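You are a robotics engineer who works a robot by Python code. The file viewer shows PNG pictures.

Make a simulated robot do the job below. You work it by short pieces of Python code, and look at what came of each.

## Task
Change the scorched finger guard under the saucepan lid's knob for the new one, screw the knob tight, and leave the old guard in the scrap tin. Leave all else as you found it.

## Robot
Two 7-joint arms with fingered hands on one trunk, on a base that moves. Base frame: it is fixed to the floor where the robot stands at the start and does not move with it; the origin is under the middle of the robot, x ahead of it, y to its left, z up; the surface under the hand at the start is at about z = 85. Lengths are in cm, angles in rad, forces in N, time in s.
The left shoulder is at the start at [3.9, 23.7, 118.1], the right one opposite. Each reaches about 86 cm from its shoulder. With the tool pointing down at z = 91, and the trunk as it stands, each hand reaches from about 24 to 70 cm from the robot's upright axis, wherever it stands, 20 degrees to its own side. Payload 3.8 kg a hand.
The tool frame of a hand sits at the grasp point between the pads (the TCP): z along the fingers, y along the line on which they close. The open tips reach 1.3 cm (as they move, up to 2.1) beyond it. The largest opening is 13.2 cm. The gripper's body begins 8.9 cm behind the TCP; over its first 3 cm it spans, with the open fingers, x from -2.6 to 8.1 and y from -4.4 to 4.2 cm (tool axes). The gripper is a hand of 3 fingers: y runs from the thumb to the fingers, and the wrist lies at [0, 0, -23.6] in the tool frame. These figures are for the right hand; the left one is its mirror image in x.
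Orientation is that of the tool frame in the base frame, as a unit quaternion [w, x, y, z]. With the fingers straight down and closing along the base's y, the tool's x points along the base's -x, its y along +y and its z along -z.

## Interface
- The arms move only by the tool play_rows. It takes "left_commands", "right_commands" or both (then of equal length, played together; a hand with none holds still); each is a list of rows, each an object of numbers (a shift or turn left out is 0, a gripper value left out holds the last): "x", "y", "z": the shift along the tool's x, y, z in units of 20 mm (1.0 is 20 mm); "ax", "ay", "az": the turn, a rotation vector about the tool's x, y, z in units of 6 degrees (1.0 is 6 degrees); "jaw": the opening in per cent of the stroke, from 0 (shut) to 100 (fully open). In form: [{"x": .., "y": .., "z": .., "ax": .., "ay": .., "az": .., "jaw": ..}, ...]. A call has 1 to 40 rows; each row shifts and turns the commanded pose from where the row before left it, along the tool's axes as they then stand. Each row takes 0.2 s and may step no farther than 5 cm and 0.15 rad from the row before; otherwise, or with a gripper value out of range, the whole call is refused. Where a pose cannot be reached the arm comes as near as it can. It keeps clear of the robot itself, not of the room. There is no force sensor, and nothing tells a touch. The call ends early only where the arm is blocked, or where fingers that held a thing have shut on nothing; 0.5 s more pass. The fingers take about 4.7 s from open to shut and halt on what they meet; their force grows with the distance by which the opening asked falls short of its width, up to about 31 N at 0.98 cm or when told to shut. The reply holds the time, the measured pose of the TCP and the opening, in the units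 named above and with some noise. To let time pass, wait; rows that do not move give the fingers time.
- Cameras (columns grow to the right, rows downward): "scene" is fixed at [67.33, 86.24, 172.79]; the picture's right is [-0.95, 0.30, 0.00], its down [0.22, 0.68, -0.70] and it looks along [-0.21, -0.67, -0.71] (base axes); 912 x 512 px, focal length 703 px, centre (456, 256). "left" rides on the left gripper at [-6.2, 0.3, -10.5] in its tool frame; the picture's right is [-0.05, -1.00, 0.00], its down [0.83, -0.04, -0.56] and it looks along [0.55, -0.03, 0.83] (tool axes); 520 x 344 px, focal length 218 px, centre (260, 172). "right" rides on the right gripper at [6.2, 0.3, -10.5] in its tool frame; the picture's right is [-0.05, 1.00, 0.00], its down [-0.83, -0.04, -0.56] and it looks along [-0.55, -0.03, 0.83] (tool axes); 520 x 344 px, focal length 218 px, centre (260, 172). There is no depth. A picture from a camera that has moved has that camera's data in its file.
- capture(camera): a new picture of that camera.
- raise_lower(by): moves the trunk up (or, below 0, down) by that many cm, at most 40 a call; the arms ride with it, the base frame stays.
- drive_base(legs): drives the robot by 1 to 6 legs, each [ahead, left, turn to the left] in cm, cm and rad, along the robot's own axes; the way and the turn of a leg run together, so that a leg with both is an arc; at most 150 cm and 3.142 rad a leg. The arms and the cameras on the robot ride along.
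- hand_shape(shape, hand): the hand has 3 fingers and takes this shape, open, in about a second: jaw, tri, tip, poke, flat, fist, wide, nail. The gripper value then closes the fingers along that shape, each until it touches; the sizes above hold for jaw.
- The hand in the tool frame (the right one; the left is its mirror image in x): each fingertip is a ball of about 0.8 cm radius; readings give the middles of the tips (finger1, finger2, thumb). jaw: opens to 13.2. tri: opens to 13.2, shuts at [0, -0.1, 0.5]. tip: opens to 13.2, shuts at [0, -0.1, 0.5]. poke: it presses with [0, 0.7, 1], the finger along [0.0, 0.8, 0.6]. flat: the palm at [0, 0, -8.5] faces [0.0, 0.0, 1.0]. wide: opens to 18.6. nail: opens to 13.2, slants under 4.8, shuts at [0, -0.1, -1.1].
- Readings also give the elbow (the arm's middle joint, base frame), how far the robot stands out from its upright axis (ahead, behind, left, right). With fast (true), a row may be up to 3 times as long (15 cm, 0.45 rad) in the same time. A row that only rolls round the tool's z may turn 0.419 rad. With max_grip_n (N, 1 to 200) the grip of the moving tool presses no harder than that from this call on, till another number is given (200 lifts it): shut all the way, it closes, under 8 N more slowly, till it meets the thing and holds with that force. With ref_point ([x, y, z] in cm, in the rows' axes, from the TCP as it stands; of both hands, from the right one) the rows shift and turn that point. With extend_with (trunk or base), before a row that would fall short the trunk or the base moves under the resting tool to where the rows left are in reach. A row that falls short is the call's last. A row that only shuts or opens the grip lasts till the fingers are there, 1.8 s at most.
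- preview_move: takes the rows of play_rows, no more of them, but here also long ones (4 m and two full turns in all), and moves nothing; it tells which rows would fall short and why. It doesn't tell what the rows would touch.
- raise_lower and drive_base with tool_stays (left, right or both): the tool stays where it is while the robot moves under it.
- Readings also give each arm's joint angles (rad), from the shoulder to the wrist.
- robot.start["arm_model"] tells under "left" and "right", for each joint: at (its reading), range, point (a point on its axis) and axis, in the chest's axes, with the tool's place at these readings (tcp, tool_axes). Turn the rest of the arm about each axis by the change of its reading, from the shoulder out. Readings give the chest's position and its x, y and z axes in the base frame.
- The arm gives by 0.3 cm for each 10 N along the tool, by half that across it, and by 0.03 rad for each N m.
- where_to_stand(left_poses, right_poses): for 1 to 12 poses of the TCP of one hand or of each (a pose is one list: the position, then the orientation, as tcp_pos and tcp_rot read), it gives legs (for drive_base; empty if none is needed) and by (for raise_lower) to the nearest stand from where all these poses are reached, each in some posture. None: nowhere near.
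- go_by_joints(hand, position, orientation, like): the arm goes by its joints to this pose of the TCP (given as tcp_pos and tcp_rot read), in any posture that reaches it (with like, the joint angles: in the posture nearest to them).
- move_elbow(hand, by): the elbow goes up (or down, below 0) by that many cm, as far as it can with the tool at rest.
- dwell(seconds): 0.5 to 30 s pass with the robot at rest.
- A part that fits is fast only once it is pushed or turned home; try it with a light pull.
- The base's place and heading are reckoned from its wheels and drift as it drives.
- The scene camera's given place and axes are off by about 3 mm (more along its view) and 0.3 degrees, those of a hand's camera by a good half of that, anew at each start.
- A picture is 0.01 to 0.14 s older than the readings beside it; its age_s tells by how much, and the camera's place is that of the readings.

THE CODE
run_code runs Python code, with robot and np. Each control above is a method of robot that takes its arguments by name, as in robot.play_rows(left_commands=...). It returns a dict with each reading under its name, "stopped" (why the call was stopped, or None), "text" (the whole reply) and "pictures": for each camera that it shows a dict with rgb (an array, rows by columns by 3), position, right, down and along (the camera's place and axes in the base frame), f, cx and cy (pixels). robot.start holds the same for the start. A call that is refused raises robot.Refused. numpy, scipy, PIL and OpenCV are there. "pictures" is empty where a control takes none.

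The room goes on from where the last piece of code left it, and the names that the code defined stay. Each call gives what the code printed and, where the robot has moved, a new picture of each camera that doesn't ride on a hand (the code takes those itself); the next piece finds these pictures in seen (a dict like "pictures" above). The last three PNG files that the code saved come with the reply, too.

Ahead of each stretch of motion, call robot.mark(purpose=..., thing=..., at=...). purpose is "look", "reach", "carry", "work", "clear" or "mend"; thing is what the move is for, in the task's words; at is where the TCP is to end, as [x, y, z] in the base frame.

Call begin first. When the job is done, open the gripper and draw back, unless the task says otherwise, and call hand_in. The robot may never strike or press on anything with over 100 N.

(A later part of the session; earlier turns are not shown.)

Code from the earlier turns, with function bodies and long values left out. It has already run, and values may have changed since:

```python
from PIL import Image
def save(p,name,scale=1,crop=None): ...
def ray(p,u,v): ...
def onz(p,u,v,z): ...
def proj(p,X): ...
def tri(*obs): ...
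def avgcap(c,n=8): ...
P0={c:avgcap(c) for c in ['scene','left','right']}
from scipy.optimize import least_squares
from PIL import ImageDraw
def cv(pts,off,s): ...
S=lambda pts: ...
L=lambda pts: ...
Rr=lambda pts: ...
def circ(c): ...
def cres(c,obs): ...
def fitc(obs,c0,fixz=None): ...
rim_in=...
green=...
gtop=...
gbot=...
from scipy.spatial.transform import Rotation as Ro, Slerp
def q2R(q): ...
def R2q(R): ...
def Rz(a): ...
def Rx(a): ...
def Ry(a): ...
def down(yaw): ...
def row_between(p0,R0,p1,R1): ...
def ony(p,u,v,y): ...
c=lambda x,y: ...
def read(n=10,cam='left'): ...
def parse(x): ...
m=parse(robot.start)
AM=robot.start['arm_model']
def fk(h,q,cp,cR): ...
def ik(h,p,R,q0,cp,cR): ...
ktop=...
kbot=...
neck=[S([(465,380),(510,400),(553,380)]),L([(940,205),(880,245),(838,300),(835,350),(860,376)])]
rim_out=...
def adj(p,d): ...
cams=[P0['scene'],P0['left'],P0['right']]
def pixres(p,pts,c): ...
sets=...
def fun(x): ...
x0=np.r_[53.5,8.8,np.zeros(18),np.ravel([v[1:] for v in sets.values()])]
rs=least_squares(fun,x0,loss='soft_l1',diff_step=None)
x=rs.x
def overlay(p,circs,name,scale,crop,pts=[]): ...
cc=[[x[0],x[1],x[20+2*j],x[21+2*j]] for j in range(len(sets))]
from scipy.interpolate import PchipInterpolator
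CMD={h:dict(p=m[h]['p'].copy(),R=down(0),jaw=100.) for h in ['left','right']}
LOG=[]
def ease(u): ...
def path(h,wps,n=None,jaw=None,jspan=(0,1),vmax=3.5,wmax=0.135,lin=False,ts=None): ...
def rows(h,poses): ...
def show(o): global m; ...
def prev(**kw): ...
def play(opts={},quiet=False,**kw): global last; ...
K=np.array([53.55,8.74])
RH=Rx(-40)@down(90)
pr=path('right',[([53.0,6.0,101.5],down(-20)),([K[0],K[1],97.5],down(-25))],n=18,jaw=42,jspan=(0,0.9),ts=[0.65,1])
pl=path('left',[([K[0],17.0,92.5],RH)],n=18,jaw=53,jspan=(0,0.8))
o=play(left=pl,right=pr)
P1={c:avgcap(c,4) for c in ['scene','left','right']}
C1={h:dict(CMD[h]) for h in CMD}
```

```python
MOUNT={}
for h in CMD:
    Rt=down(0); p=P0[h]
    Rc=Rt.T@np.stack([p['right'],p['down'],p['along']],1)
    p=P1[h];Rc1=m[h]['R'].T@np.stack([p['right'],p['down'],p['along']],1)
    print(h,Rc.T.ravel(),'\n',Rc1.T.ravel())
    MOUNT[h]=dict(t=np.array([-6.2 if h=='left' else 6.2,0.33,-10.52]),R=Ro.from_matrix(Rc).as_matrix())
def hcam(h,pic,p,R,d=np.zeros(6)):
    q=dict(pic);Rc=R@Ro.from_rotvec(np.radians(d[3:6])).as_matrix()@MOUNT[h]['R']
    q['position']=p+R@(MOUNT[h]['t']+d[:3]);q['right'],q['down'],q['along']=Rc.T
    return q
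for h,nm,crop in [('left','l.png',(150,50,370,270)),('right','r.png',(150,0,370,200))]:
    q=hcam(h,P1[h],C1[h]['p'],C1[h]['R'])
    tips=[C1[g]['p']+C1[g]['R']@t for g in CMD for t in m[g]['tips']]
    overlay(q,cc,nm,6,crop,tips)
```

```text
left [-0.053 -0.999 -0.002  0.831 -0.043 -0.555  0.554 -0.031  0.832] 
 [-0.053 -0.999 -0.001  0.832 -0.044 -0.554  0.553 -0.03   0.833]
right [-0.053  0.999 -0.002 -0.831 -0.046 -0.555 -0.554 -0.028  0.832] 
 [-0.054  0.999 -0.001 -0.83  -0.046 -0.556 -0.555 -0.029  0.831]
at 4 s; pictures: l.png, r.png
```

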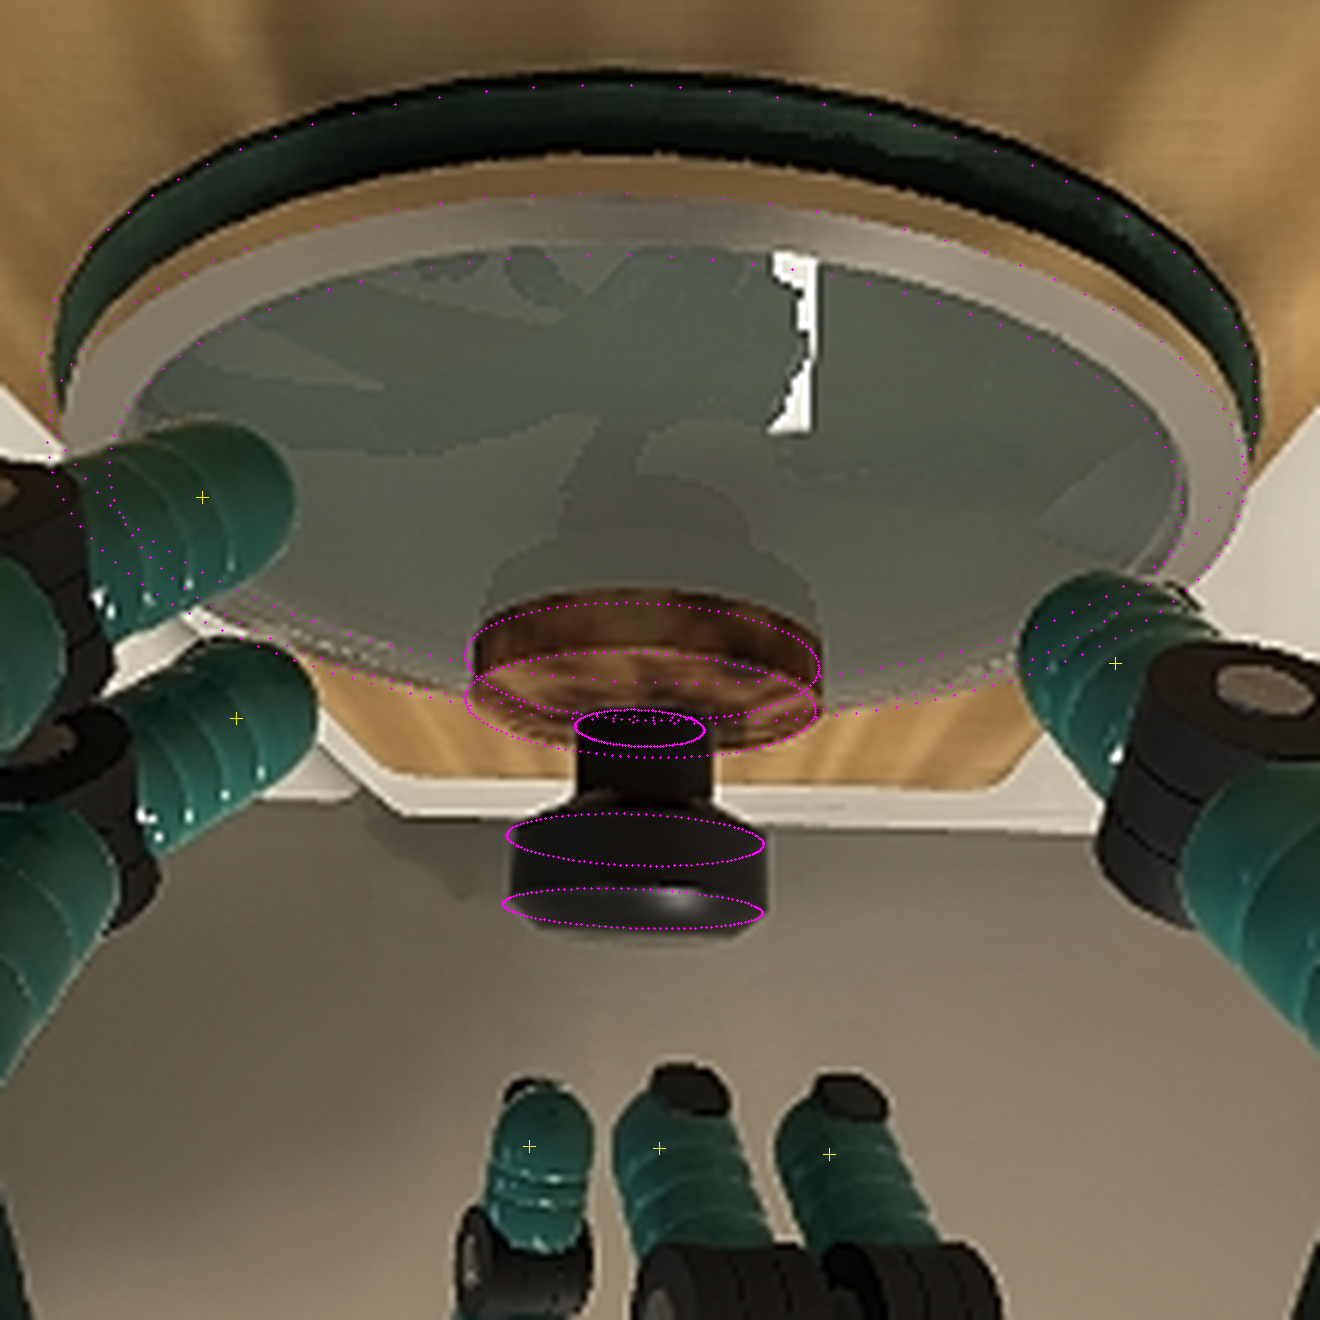

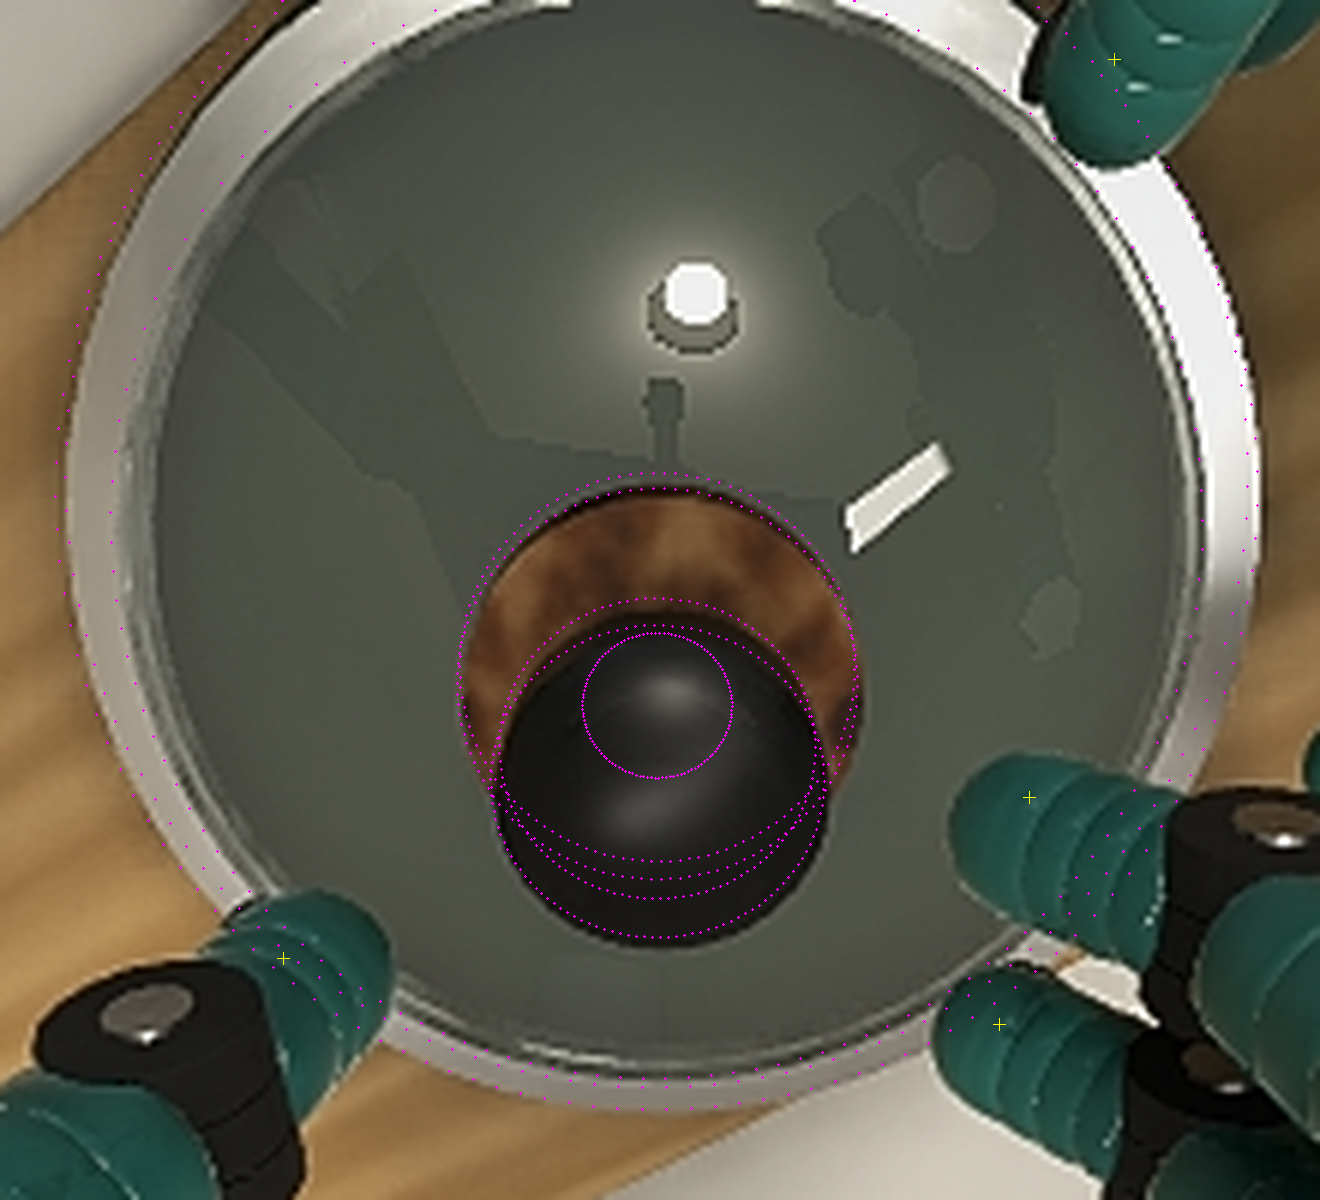

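```python
RH=Ry(5.9)@Rx(-40)@down(90)
tl=m['left']['tips'];print((RH@tl.T).T)
HP=np.array([K[0]+0.6,K[1]+6.05,88.95+0.70])
print([(np.hypot(*(HP+RH@t)[:2]-K).round(2),(HP+RH@t)[2].round(2)) for t in tl])
GP=np.array([K[0]-0.02,K[1]-0.04,93.6])
pr=path('right',[(GP,down(-25))],n=5,jaw=38)+[(GP,down(-25),j) for j in (33,28,22,15,0,0)]
pl=path('left',[(HP+[0,0,0.5],RH)],n=5)+[(HP+[0,0,z],RH,None) for z in (0.4,0.3,0.2,0.05,-0.1,-0.2)]
robot.mark(purpose='reach',thing="saucepan lid's knob",at=GP.tolist())
o=play(left=pl,right=pr)
def snap(n=4):
    global PN,CN
    PN={c:avgcap(c,n) for c in ['scene','left','right']};CN={h:dict(CMD[h]) for h in CMD}
    return PN,CN
def ov(circs=None,lc=(130,50,390,300),rc=(130,0,390,230),sc=5):
    for h,nm,crop in [('left','l.png',lc),('right','r.png',rc)]:
        q=hcam(h,PN[h],CN[h]['p'],CN[h]['R'],DM[h])
        tips=[CN[g]['p']+CN[g]['R']@t for g in CMD for t in m[g]['tips']]
        overlay(q,cc if circs is None else circs,nm,sc,crop,tips)
DM={'left':np.zeros(6),'right':np.zeros(6)}
P2,C2=snap();ov()
```

```text
[[-4.275  0.625 -0.702]
 [-4.107 -1.206  0.825]
 [ 4.381 -0.212 -0.707]]
[(np.float64(7.62), np.float64(88.95)), (np.float64(5.98), np.float64(90.47)), (np.float64(7.67), np.float64(88.94))]
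t 6.6 stopped None base [-0.1    0.31  -0.001] chest [ -0.57   0.01 117.06]
left p [54.22 14.83 89.86] dp [0.07 0.04 0.41] dR [-0.33 -0.59  0.15] w 6.94 el [ 29.3   42.86 111.68] 
   q [ 1.262  0.963 -1.07   1.265 -1.056  1.21   0.414] tips [[-1.23, 4.27, 0.51], [1.18, 4.17, 0.47], [0.0, -4.43, 0.33]]
right p [53.51  8.62 93.48] dp [-0.02 -0.08 -0.12] dR [0.   0.   0.29] w 3.57 el [ 32.78 -11.02 126.39] 
   q [ 2.147  0.113 -2.18   0.819 -0.616  1.176  2.817] tips [[1.2, 2.34, 0.39], [-1.22, 2.25, 0.37], [0.0, -2.37, 0.27]]
at 7 s; pictures: scene, l.png, r.png
```

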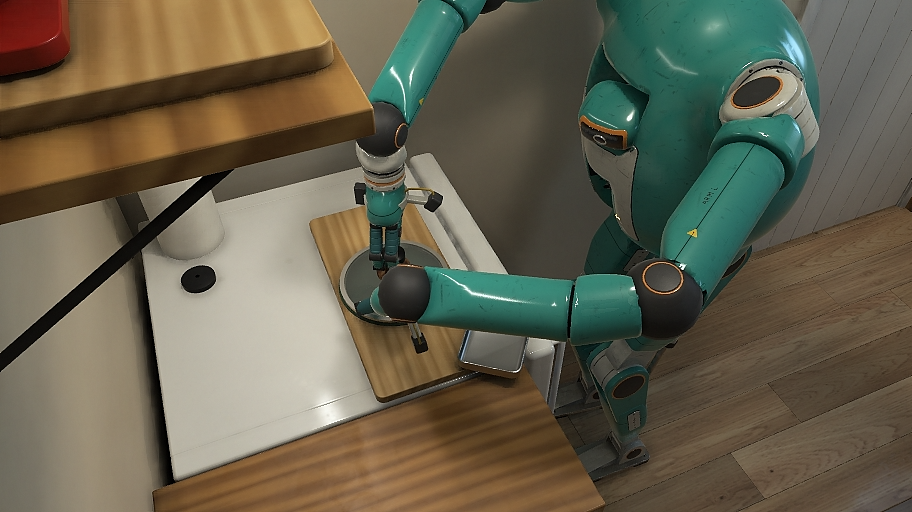

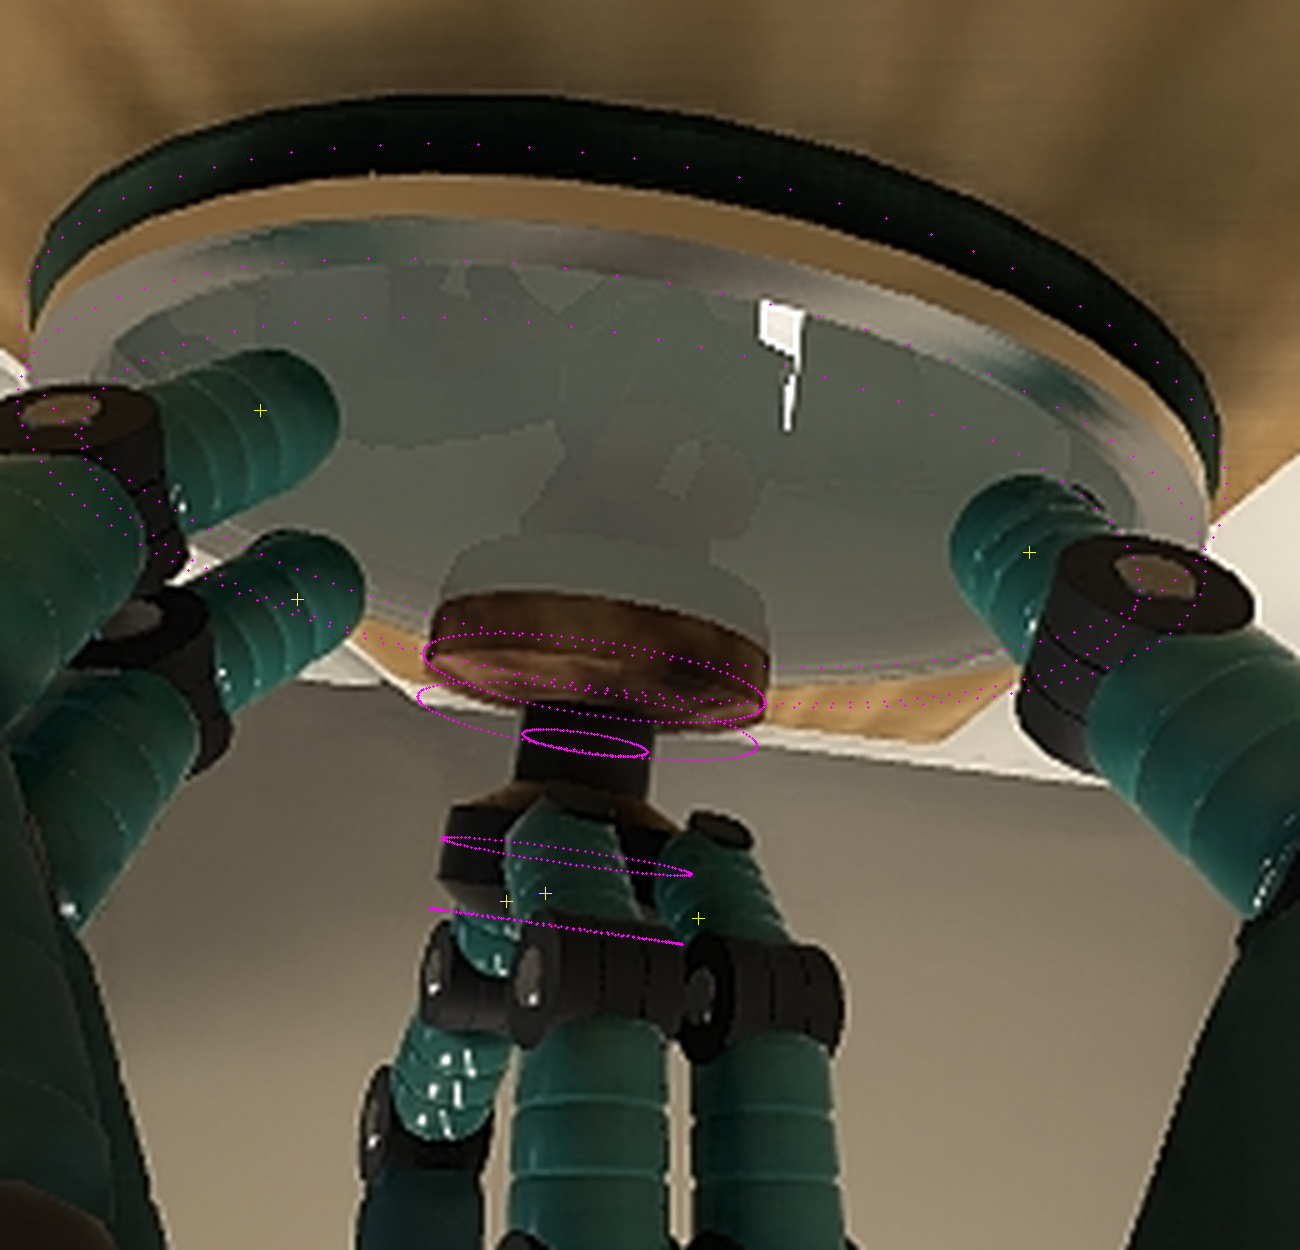

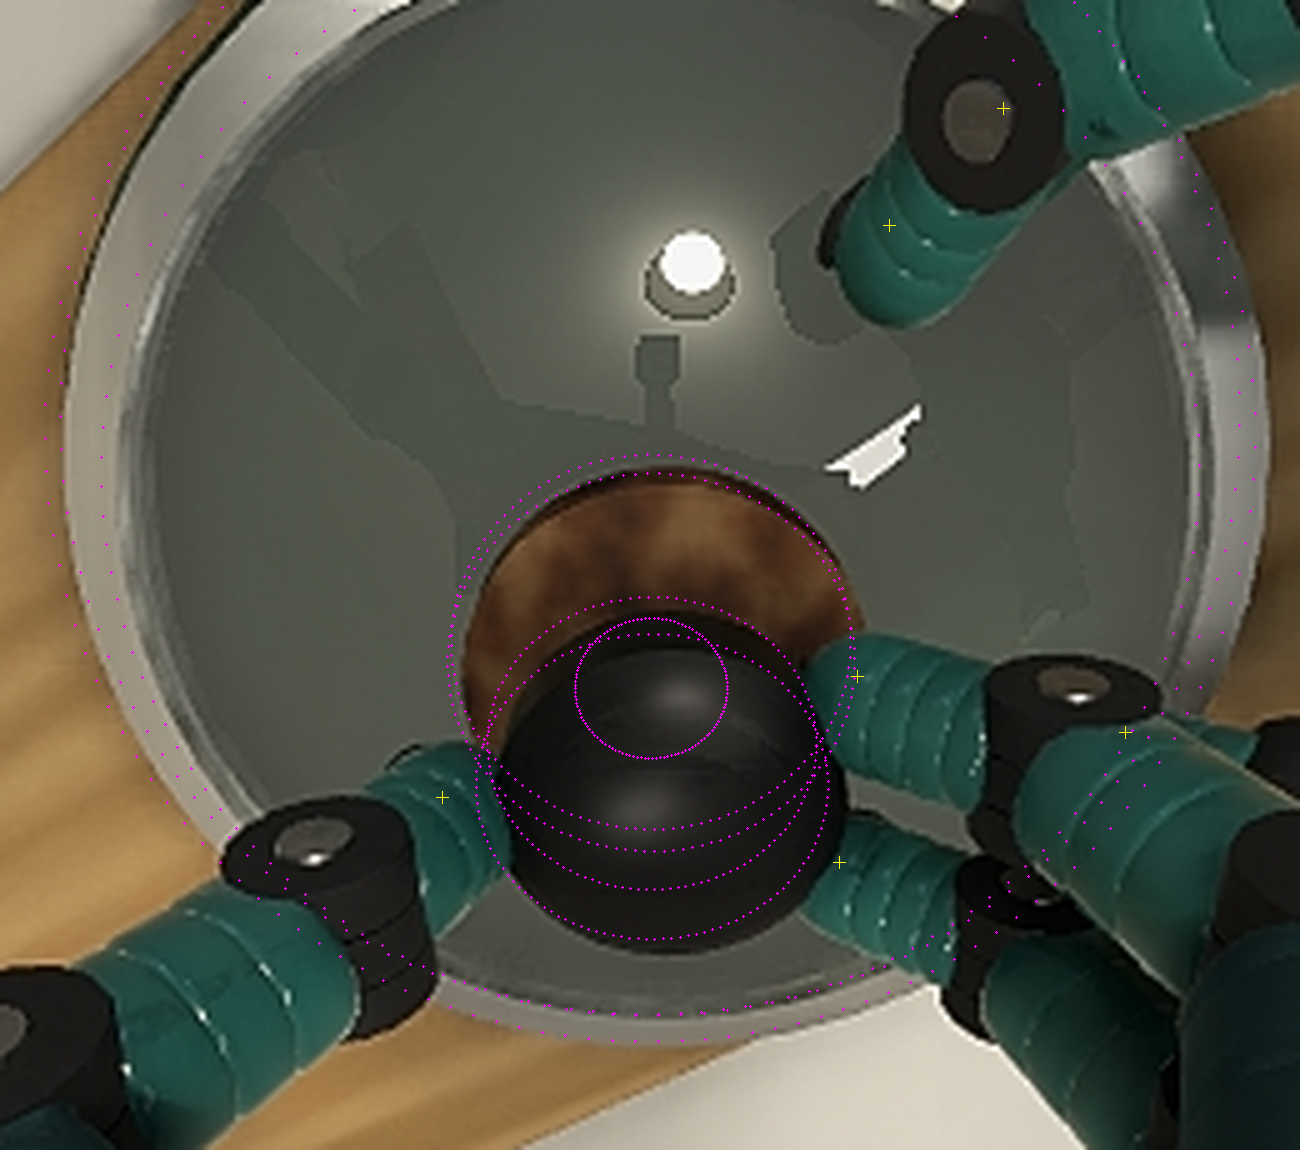

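```python
KT=np.array([0.03,0.11,0.])
yawR=-25.
AX=(CMD['right']['p']+CMD['right']['R']@KT)[:2];print(AX)
def turn(y1,z1,n,jaw=None,lin=False):
    global yawR
    y0=yawR;z0=CMD['right']['p'][2];out=[]
    for i in range(n):
        u=(i+1)/n
        if not lin: u=0.5*u+0.5*ease(u)
        R=down(y0+(y1-y0)*u);out.append((np.r_[AX,z0+(z1-z0)*u]-R@KT,R,jaw))
    yawR=y1
    return out
robot.mark(purpose='work',thing="saucepan lid's knob",at=[float(AX[0]),float(AX[1]),93.8])
o=play(right=turn(90,93.64,9))
P3,C3=snap()
def side(pics,name,crop,sc):
    ims=[Image.fromarray(p['rgb']).crop(crop).resize((int((crop[2]-crop[0])*sc),int((crop[3]-crop[1])*sc)),Image.LANCZOS) for p in pics]
    W=Image.new('RGB',(sum(i.width for i in ims),ims[0].height));x=0
    for i in ims: W.paste(i,(x,0));x+=i.width
    W.save(name)
side([P2['left'],P3['left']],'l.png',(190,150,310,260),7)
save(P3['right'],'r.png',2)
```

```text
[53.549  8.812]
t 8.8 stopped None base [-0.1    0.31  -0.001] chest [ -0.46   0.15 117.1 ]
left p [54.19 14.88 89.8 ] dp [0.04 0.09 0.35] dR [-0.23 -0.39 -0.01] w 7.09 el [ 29.3   42.86 111.68] 
   q [ 1.264  0.963 -1.07   1.265 -1.056  1.21   0.414] tips [[-1.23, 4.27, 0.51], [1.18, 4.17, 0.47], [-0.07, -4.45, 0.46]]
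right p [53.68  8.8  93.57] dp [ 0.021 -0.042 -0.07 ] dR [ 0.08 -0.08  0.  ] w 3.54 el [ 33.86 -12.66 124.04] 
   q [ 2.035  0.161 -1.89   0.799 -0.946  1.281  0.908] tips [[1.2, 2.34, 0.39], [-1.22, 2.25, 0.37], [0.0, -2.37, 0.27]]
at 9 s; pictures: scene, l.png, r.png
```

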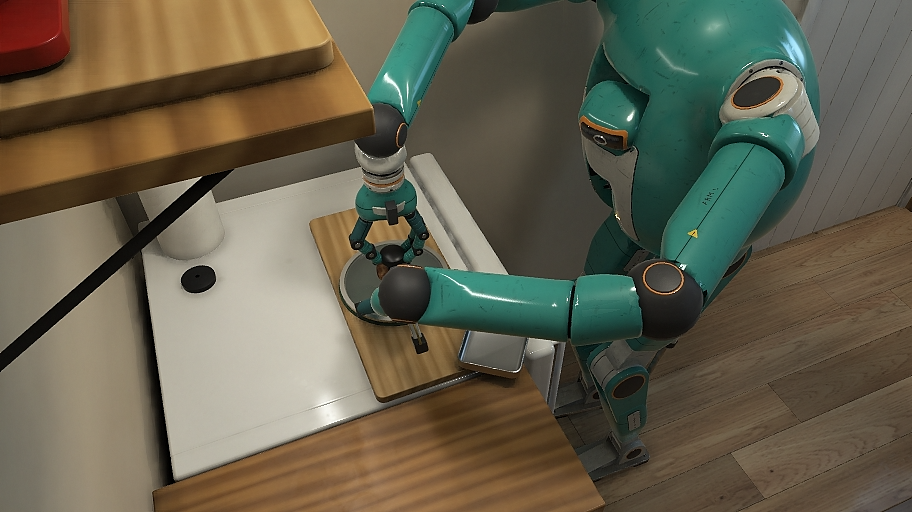

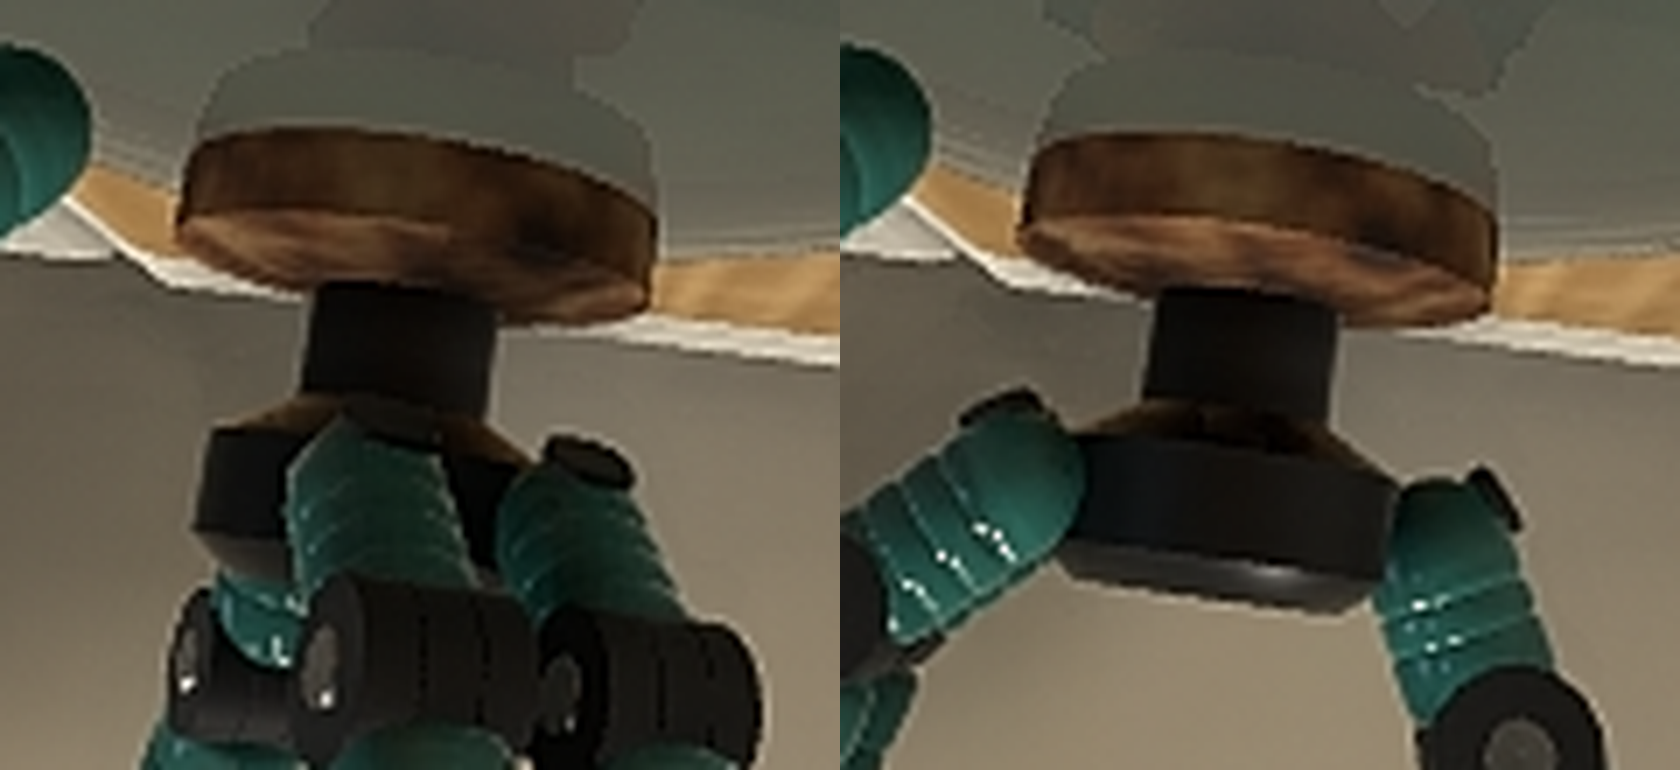

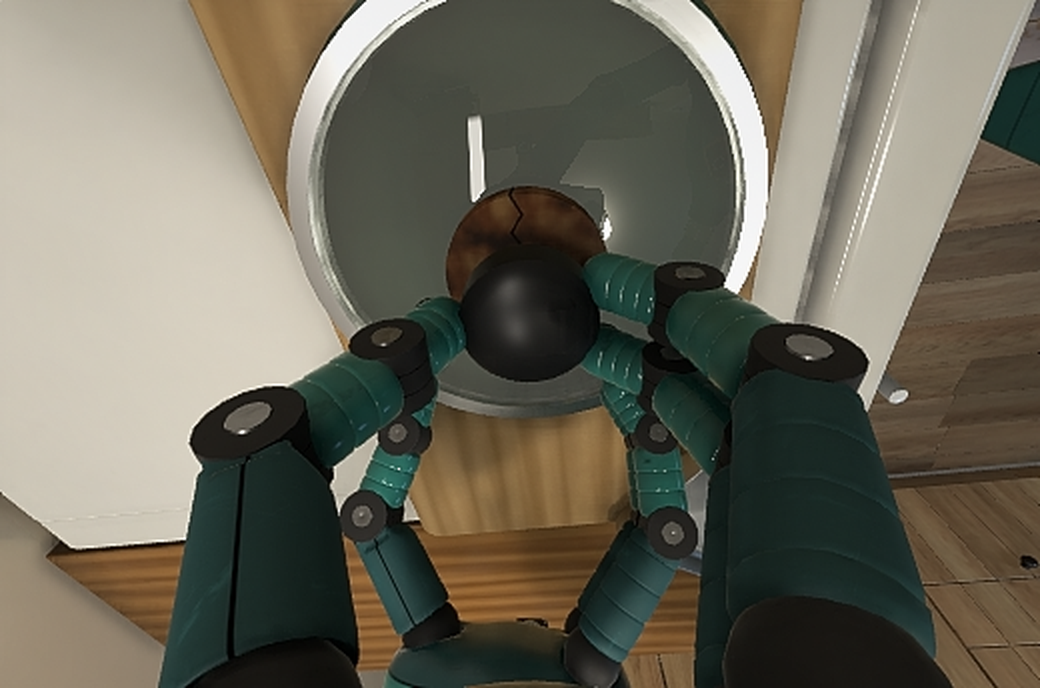

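```python
pr=turn(305,93.72,14);prev(right=pr)
o=play(right=pr)
P4,C4=snap()
side([P3['left'],P4['left']],'l.png',(190,150,310,260),7)
save(P4['right'],'r.png',2)
```

```text
every row is in reach
right fingertips at the last pose, as now bent (base frame): [[54.9, 11.1, 93.3], [56.2, 9.1, 93.3], [51.6, 7.3, 93.4]]
t 12.0 stopped None base [-0.1    0.31  -0.001] chest [ -0.42   0.1  117.1 ]
left p [54.24 14.99 89.78] dp [0.09 0.2  0.33] dR [-0.18 -0.43  0.09] w 6.85 el [ 29.3   42.86 111.68] 
   q [ 1.264  0.963 -1.07   1.265 -1.056  1.21   0.414] tips [[-1.12, 4.16, 0.48], [1.18, 4.17, 0.47], [0.0, -4.4, 0.41]]
right p [53.61  8.58 93.67] dp [ 0.134 -0.145 -0.05 ] dR [-0.26  0.   -0.18] w 3.54 el [ 34.83 -14.41 121.34] 
   q [ 1.916  0.192 -1.593  0.817 -1.267  1.408 -2.773] tips [[1.2, 2.34, 0.39], [-1.22, 2.25, 0.37], [0.0, -2.37, 0.27]]
at 12 s; pictures: scene, l.png, r.png
```

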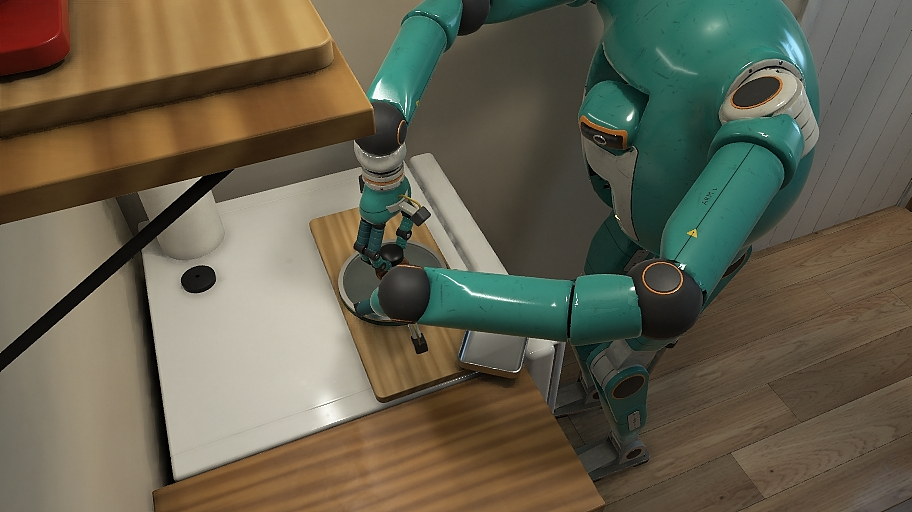

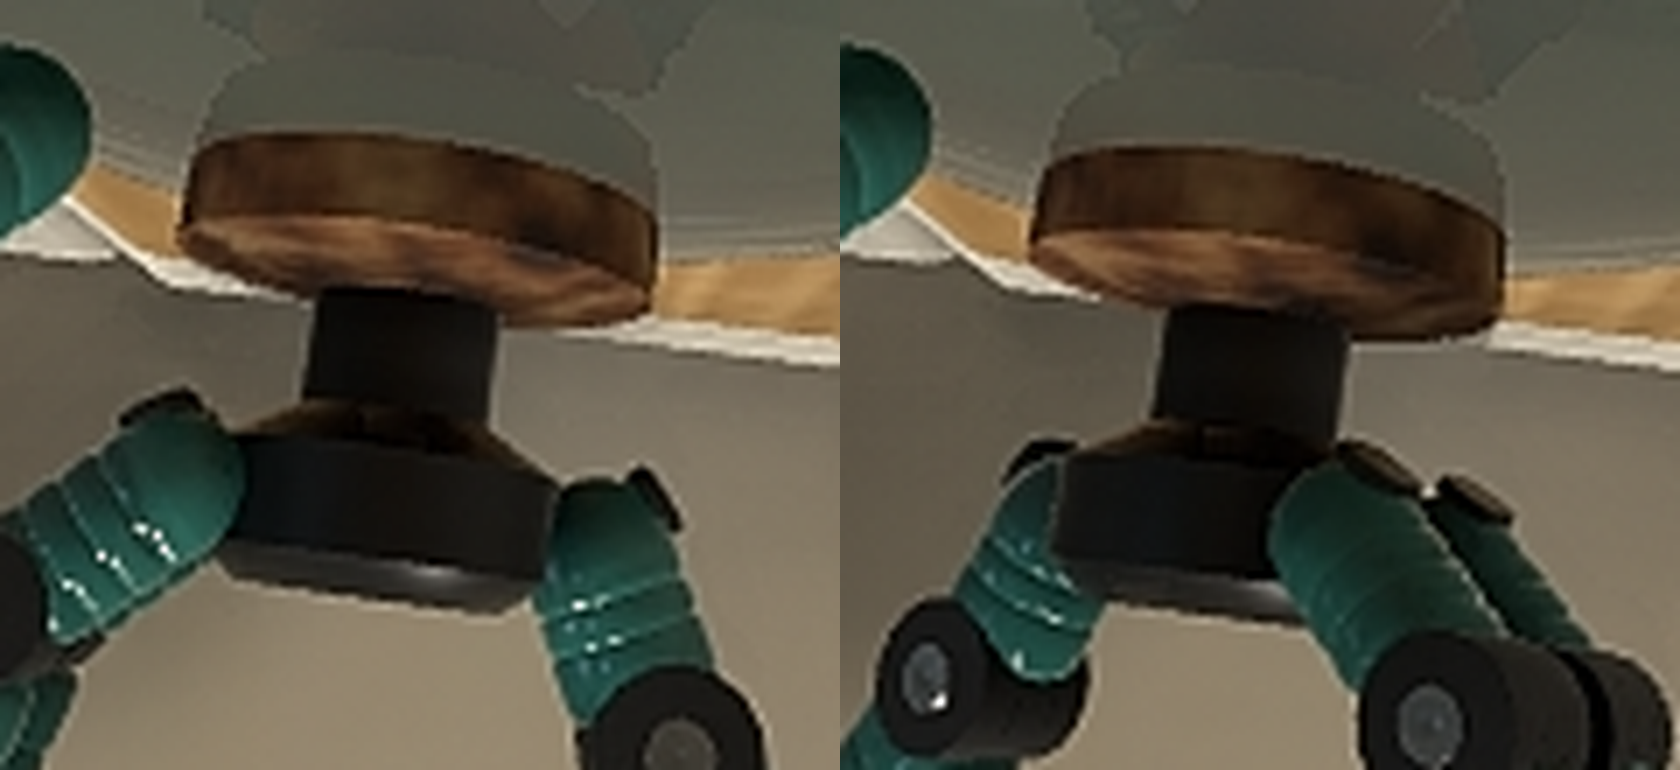

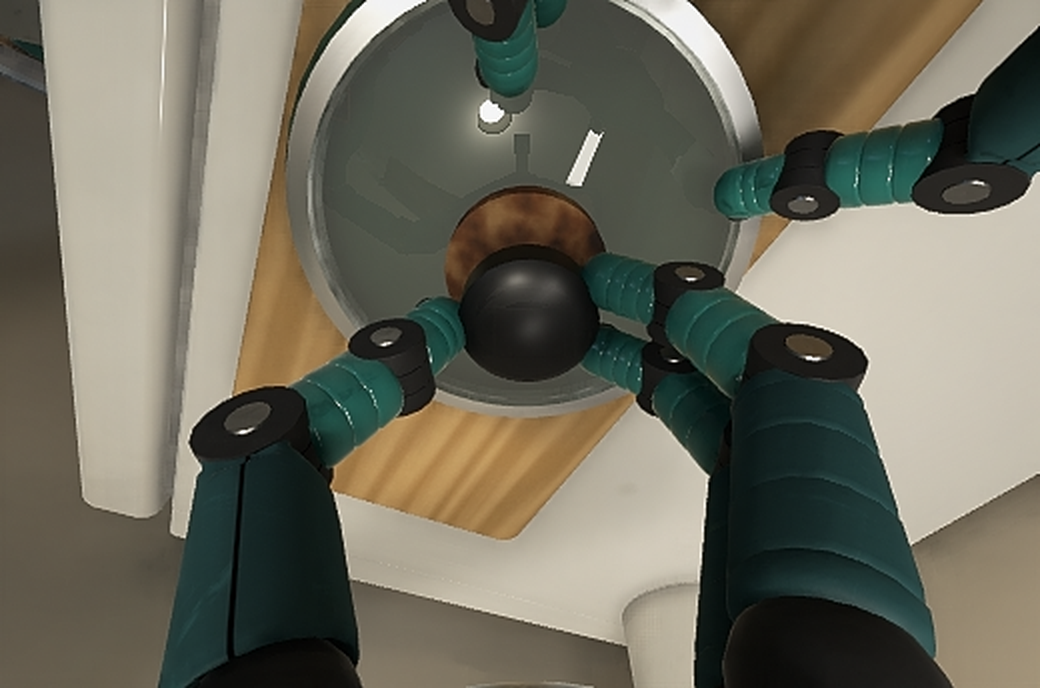

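```python
import cv2
def shift(a,b,box,up=8,pad=8):
    x0,y0,x1,y1=box
    A=cv2.resize(a['rgb'].astype(np.float32),None,fx=up,fy=up,interpolation=cv2.INTER_CUBIC);B=cv2.resize(b['rgb'].astype(np.float32),None,fx=up,fy=up,interpolation=cv2.INTER_CUBIC)
    T=A[y0*up:y1*up,x0*up:x1*up];W=B[(y0-pad)*up:(y1+pad)*up,(x0-pad)*up:(x1+pad)*up]
    c=cv2.matchTemplate(W,T,cv2.TM_CCOEFF_NORMED);_,mx,_,loc=cv2.minMaxLoc(c)
    return np.array(loc)/up-pad,round(mx,3)
for nm,box in [('guard',(214,165,286,188)),('neckcone',(228,203,268,211)),('newguard',(420,160,500,205)),('tin',(10,10,60,50)),('near rim',(180,60,320,115))]:
    print(nm,shift(P3['left'],P2['left'],box),shift(P3['left'],P4['left'],box))
save(P2['left'],'l.png',3);save(P4['left'],'r.png',3)
side([P2['scene'],P4['scene']],'s.png',(330,220,470,340),6)
```

```text
guard (array([-0.375, -0.375]), 0.906) (array([1.25, 2.  ]), 0.952)
neckcone (array([-0.125, -0.75 ]), 0.99) (array([1.5  , 2.125]), 0.984)
newguard (array([-0.125, -0.25 ]), 0.994) (array([0.  , 0.25]), 0.989)
tin (array([-3., -2.]), 0.996) (array([-3.125, -1.   ]), 0.991)
near rim (array([-0.125, -1.25 ]), 0.987) (array([0.5  , 2.875]), 0.919)
at 12 s; pictures: l.png, r.png, s.png
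```

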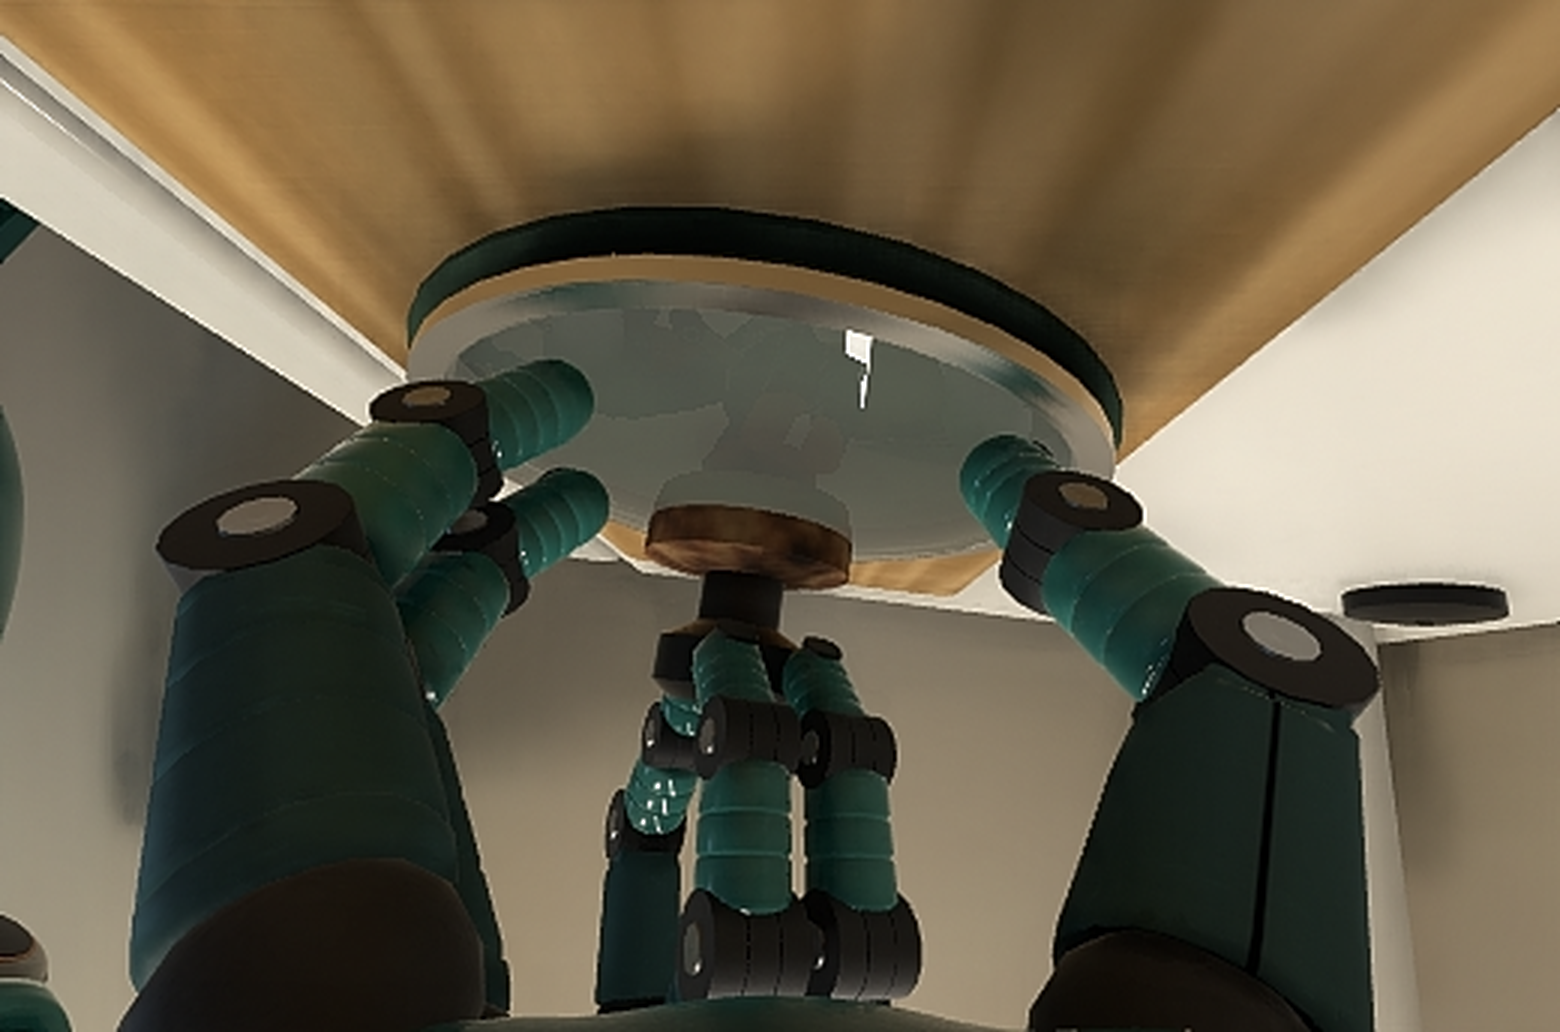

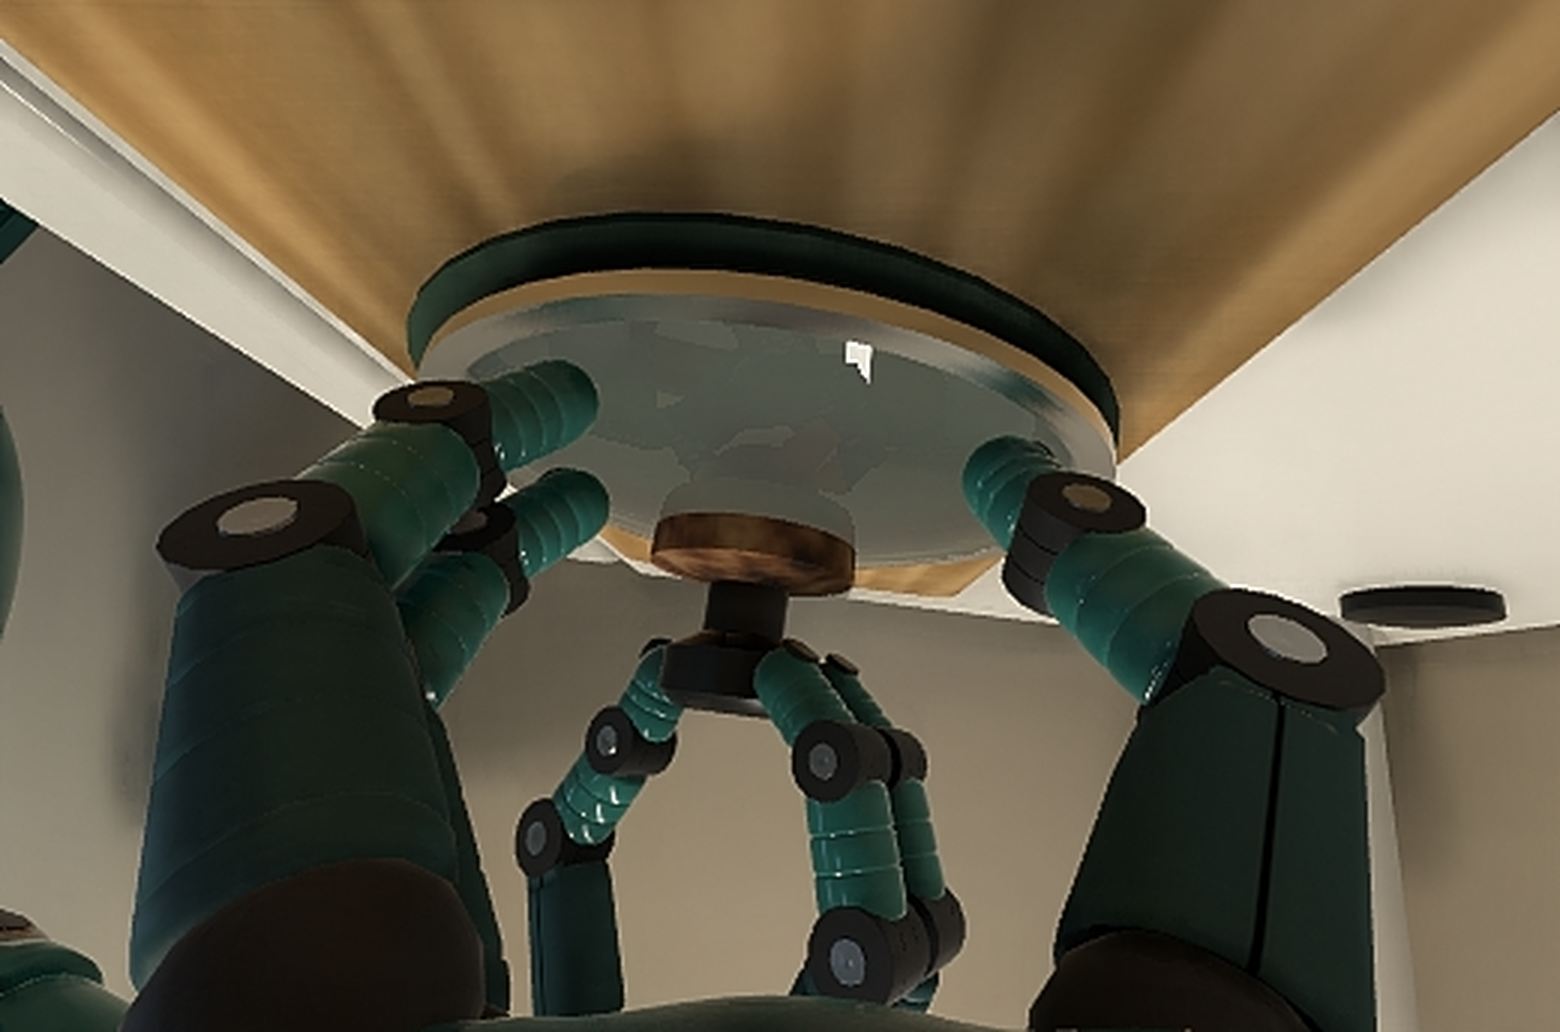

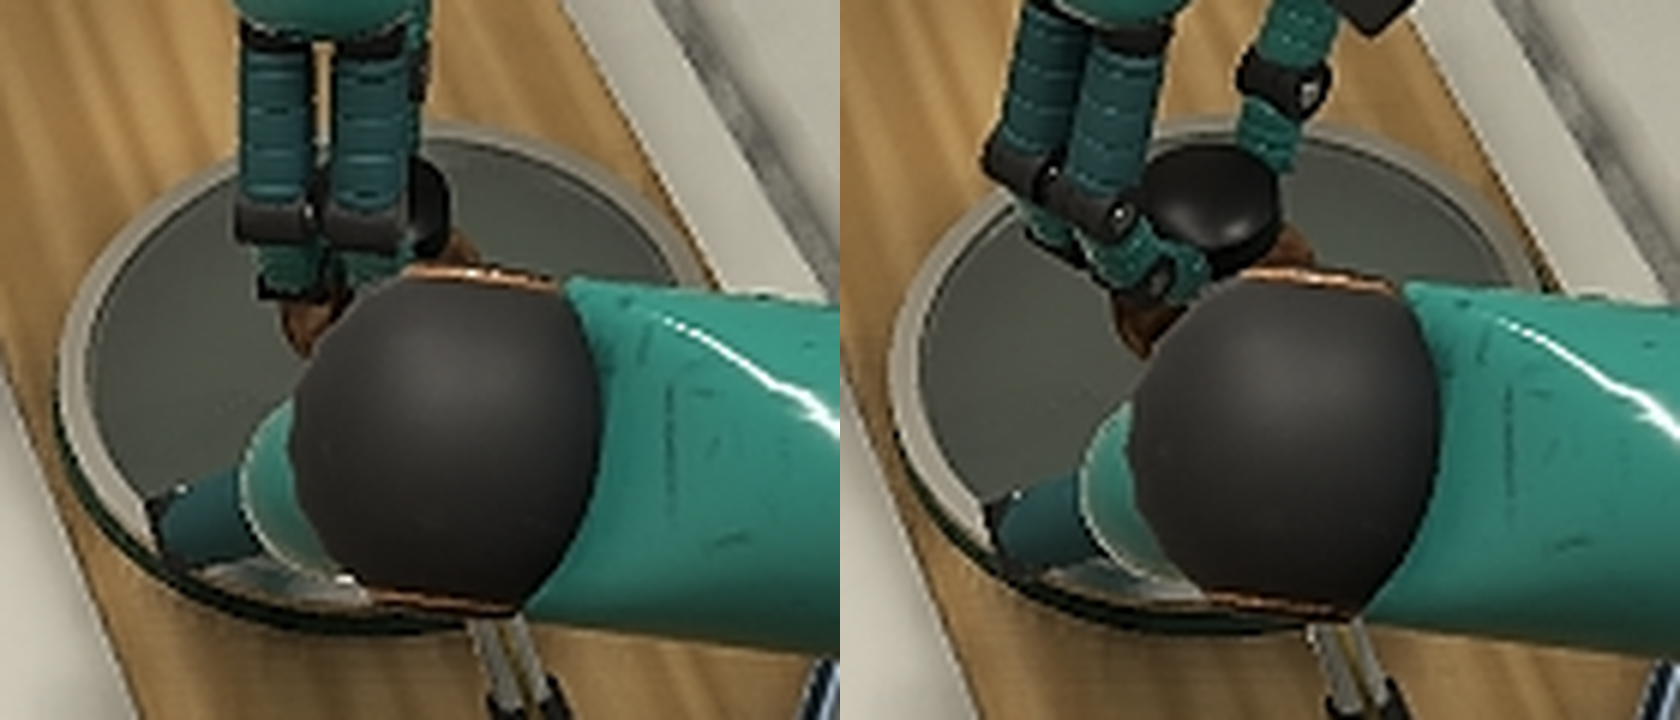

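```python
P4r=avgcap('right',16);P4l=avgcap('left',16)
def enh(p,g=0.5,mx=90):
    q=dict(p);q['rgb']=(255*np.clip(p['rgb']/mx,0,1)**g).astype(np.uint8);return q
side([enh(P2['right'],0.9,70),enh(P3['right'],0.9,70),enh(P4r,0.9,70)],'r.png',(222,112,308,198),7)
side([enh(P2['left'],0.7),enh(P3['left'],0.7),enh(P4l,0.7)],'l.png',(228,178,272,218),14)
```

```text
at 12 s; pictures: r.png, l.png
```

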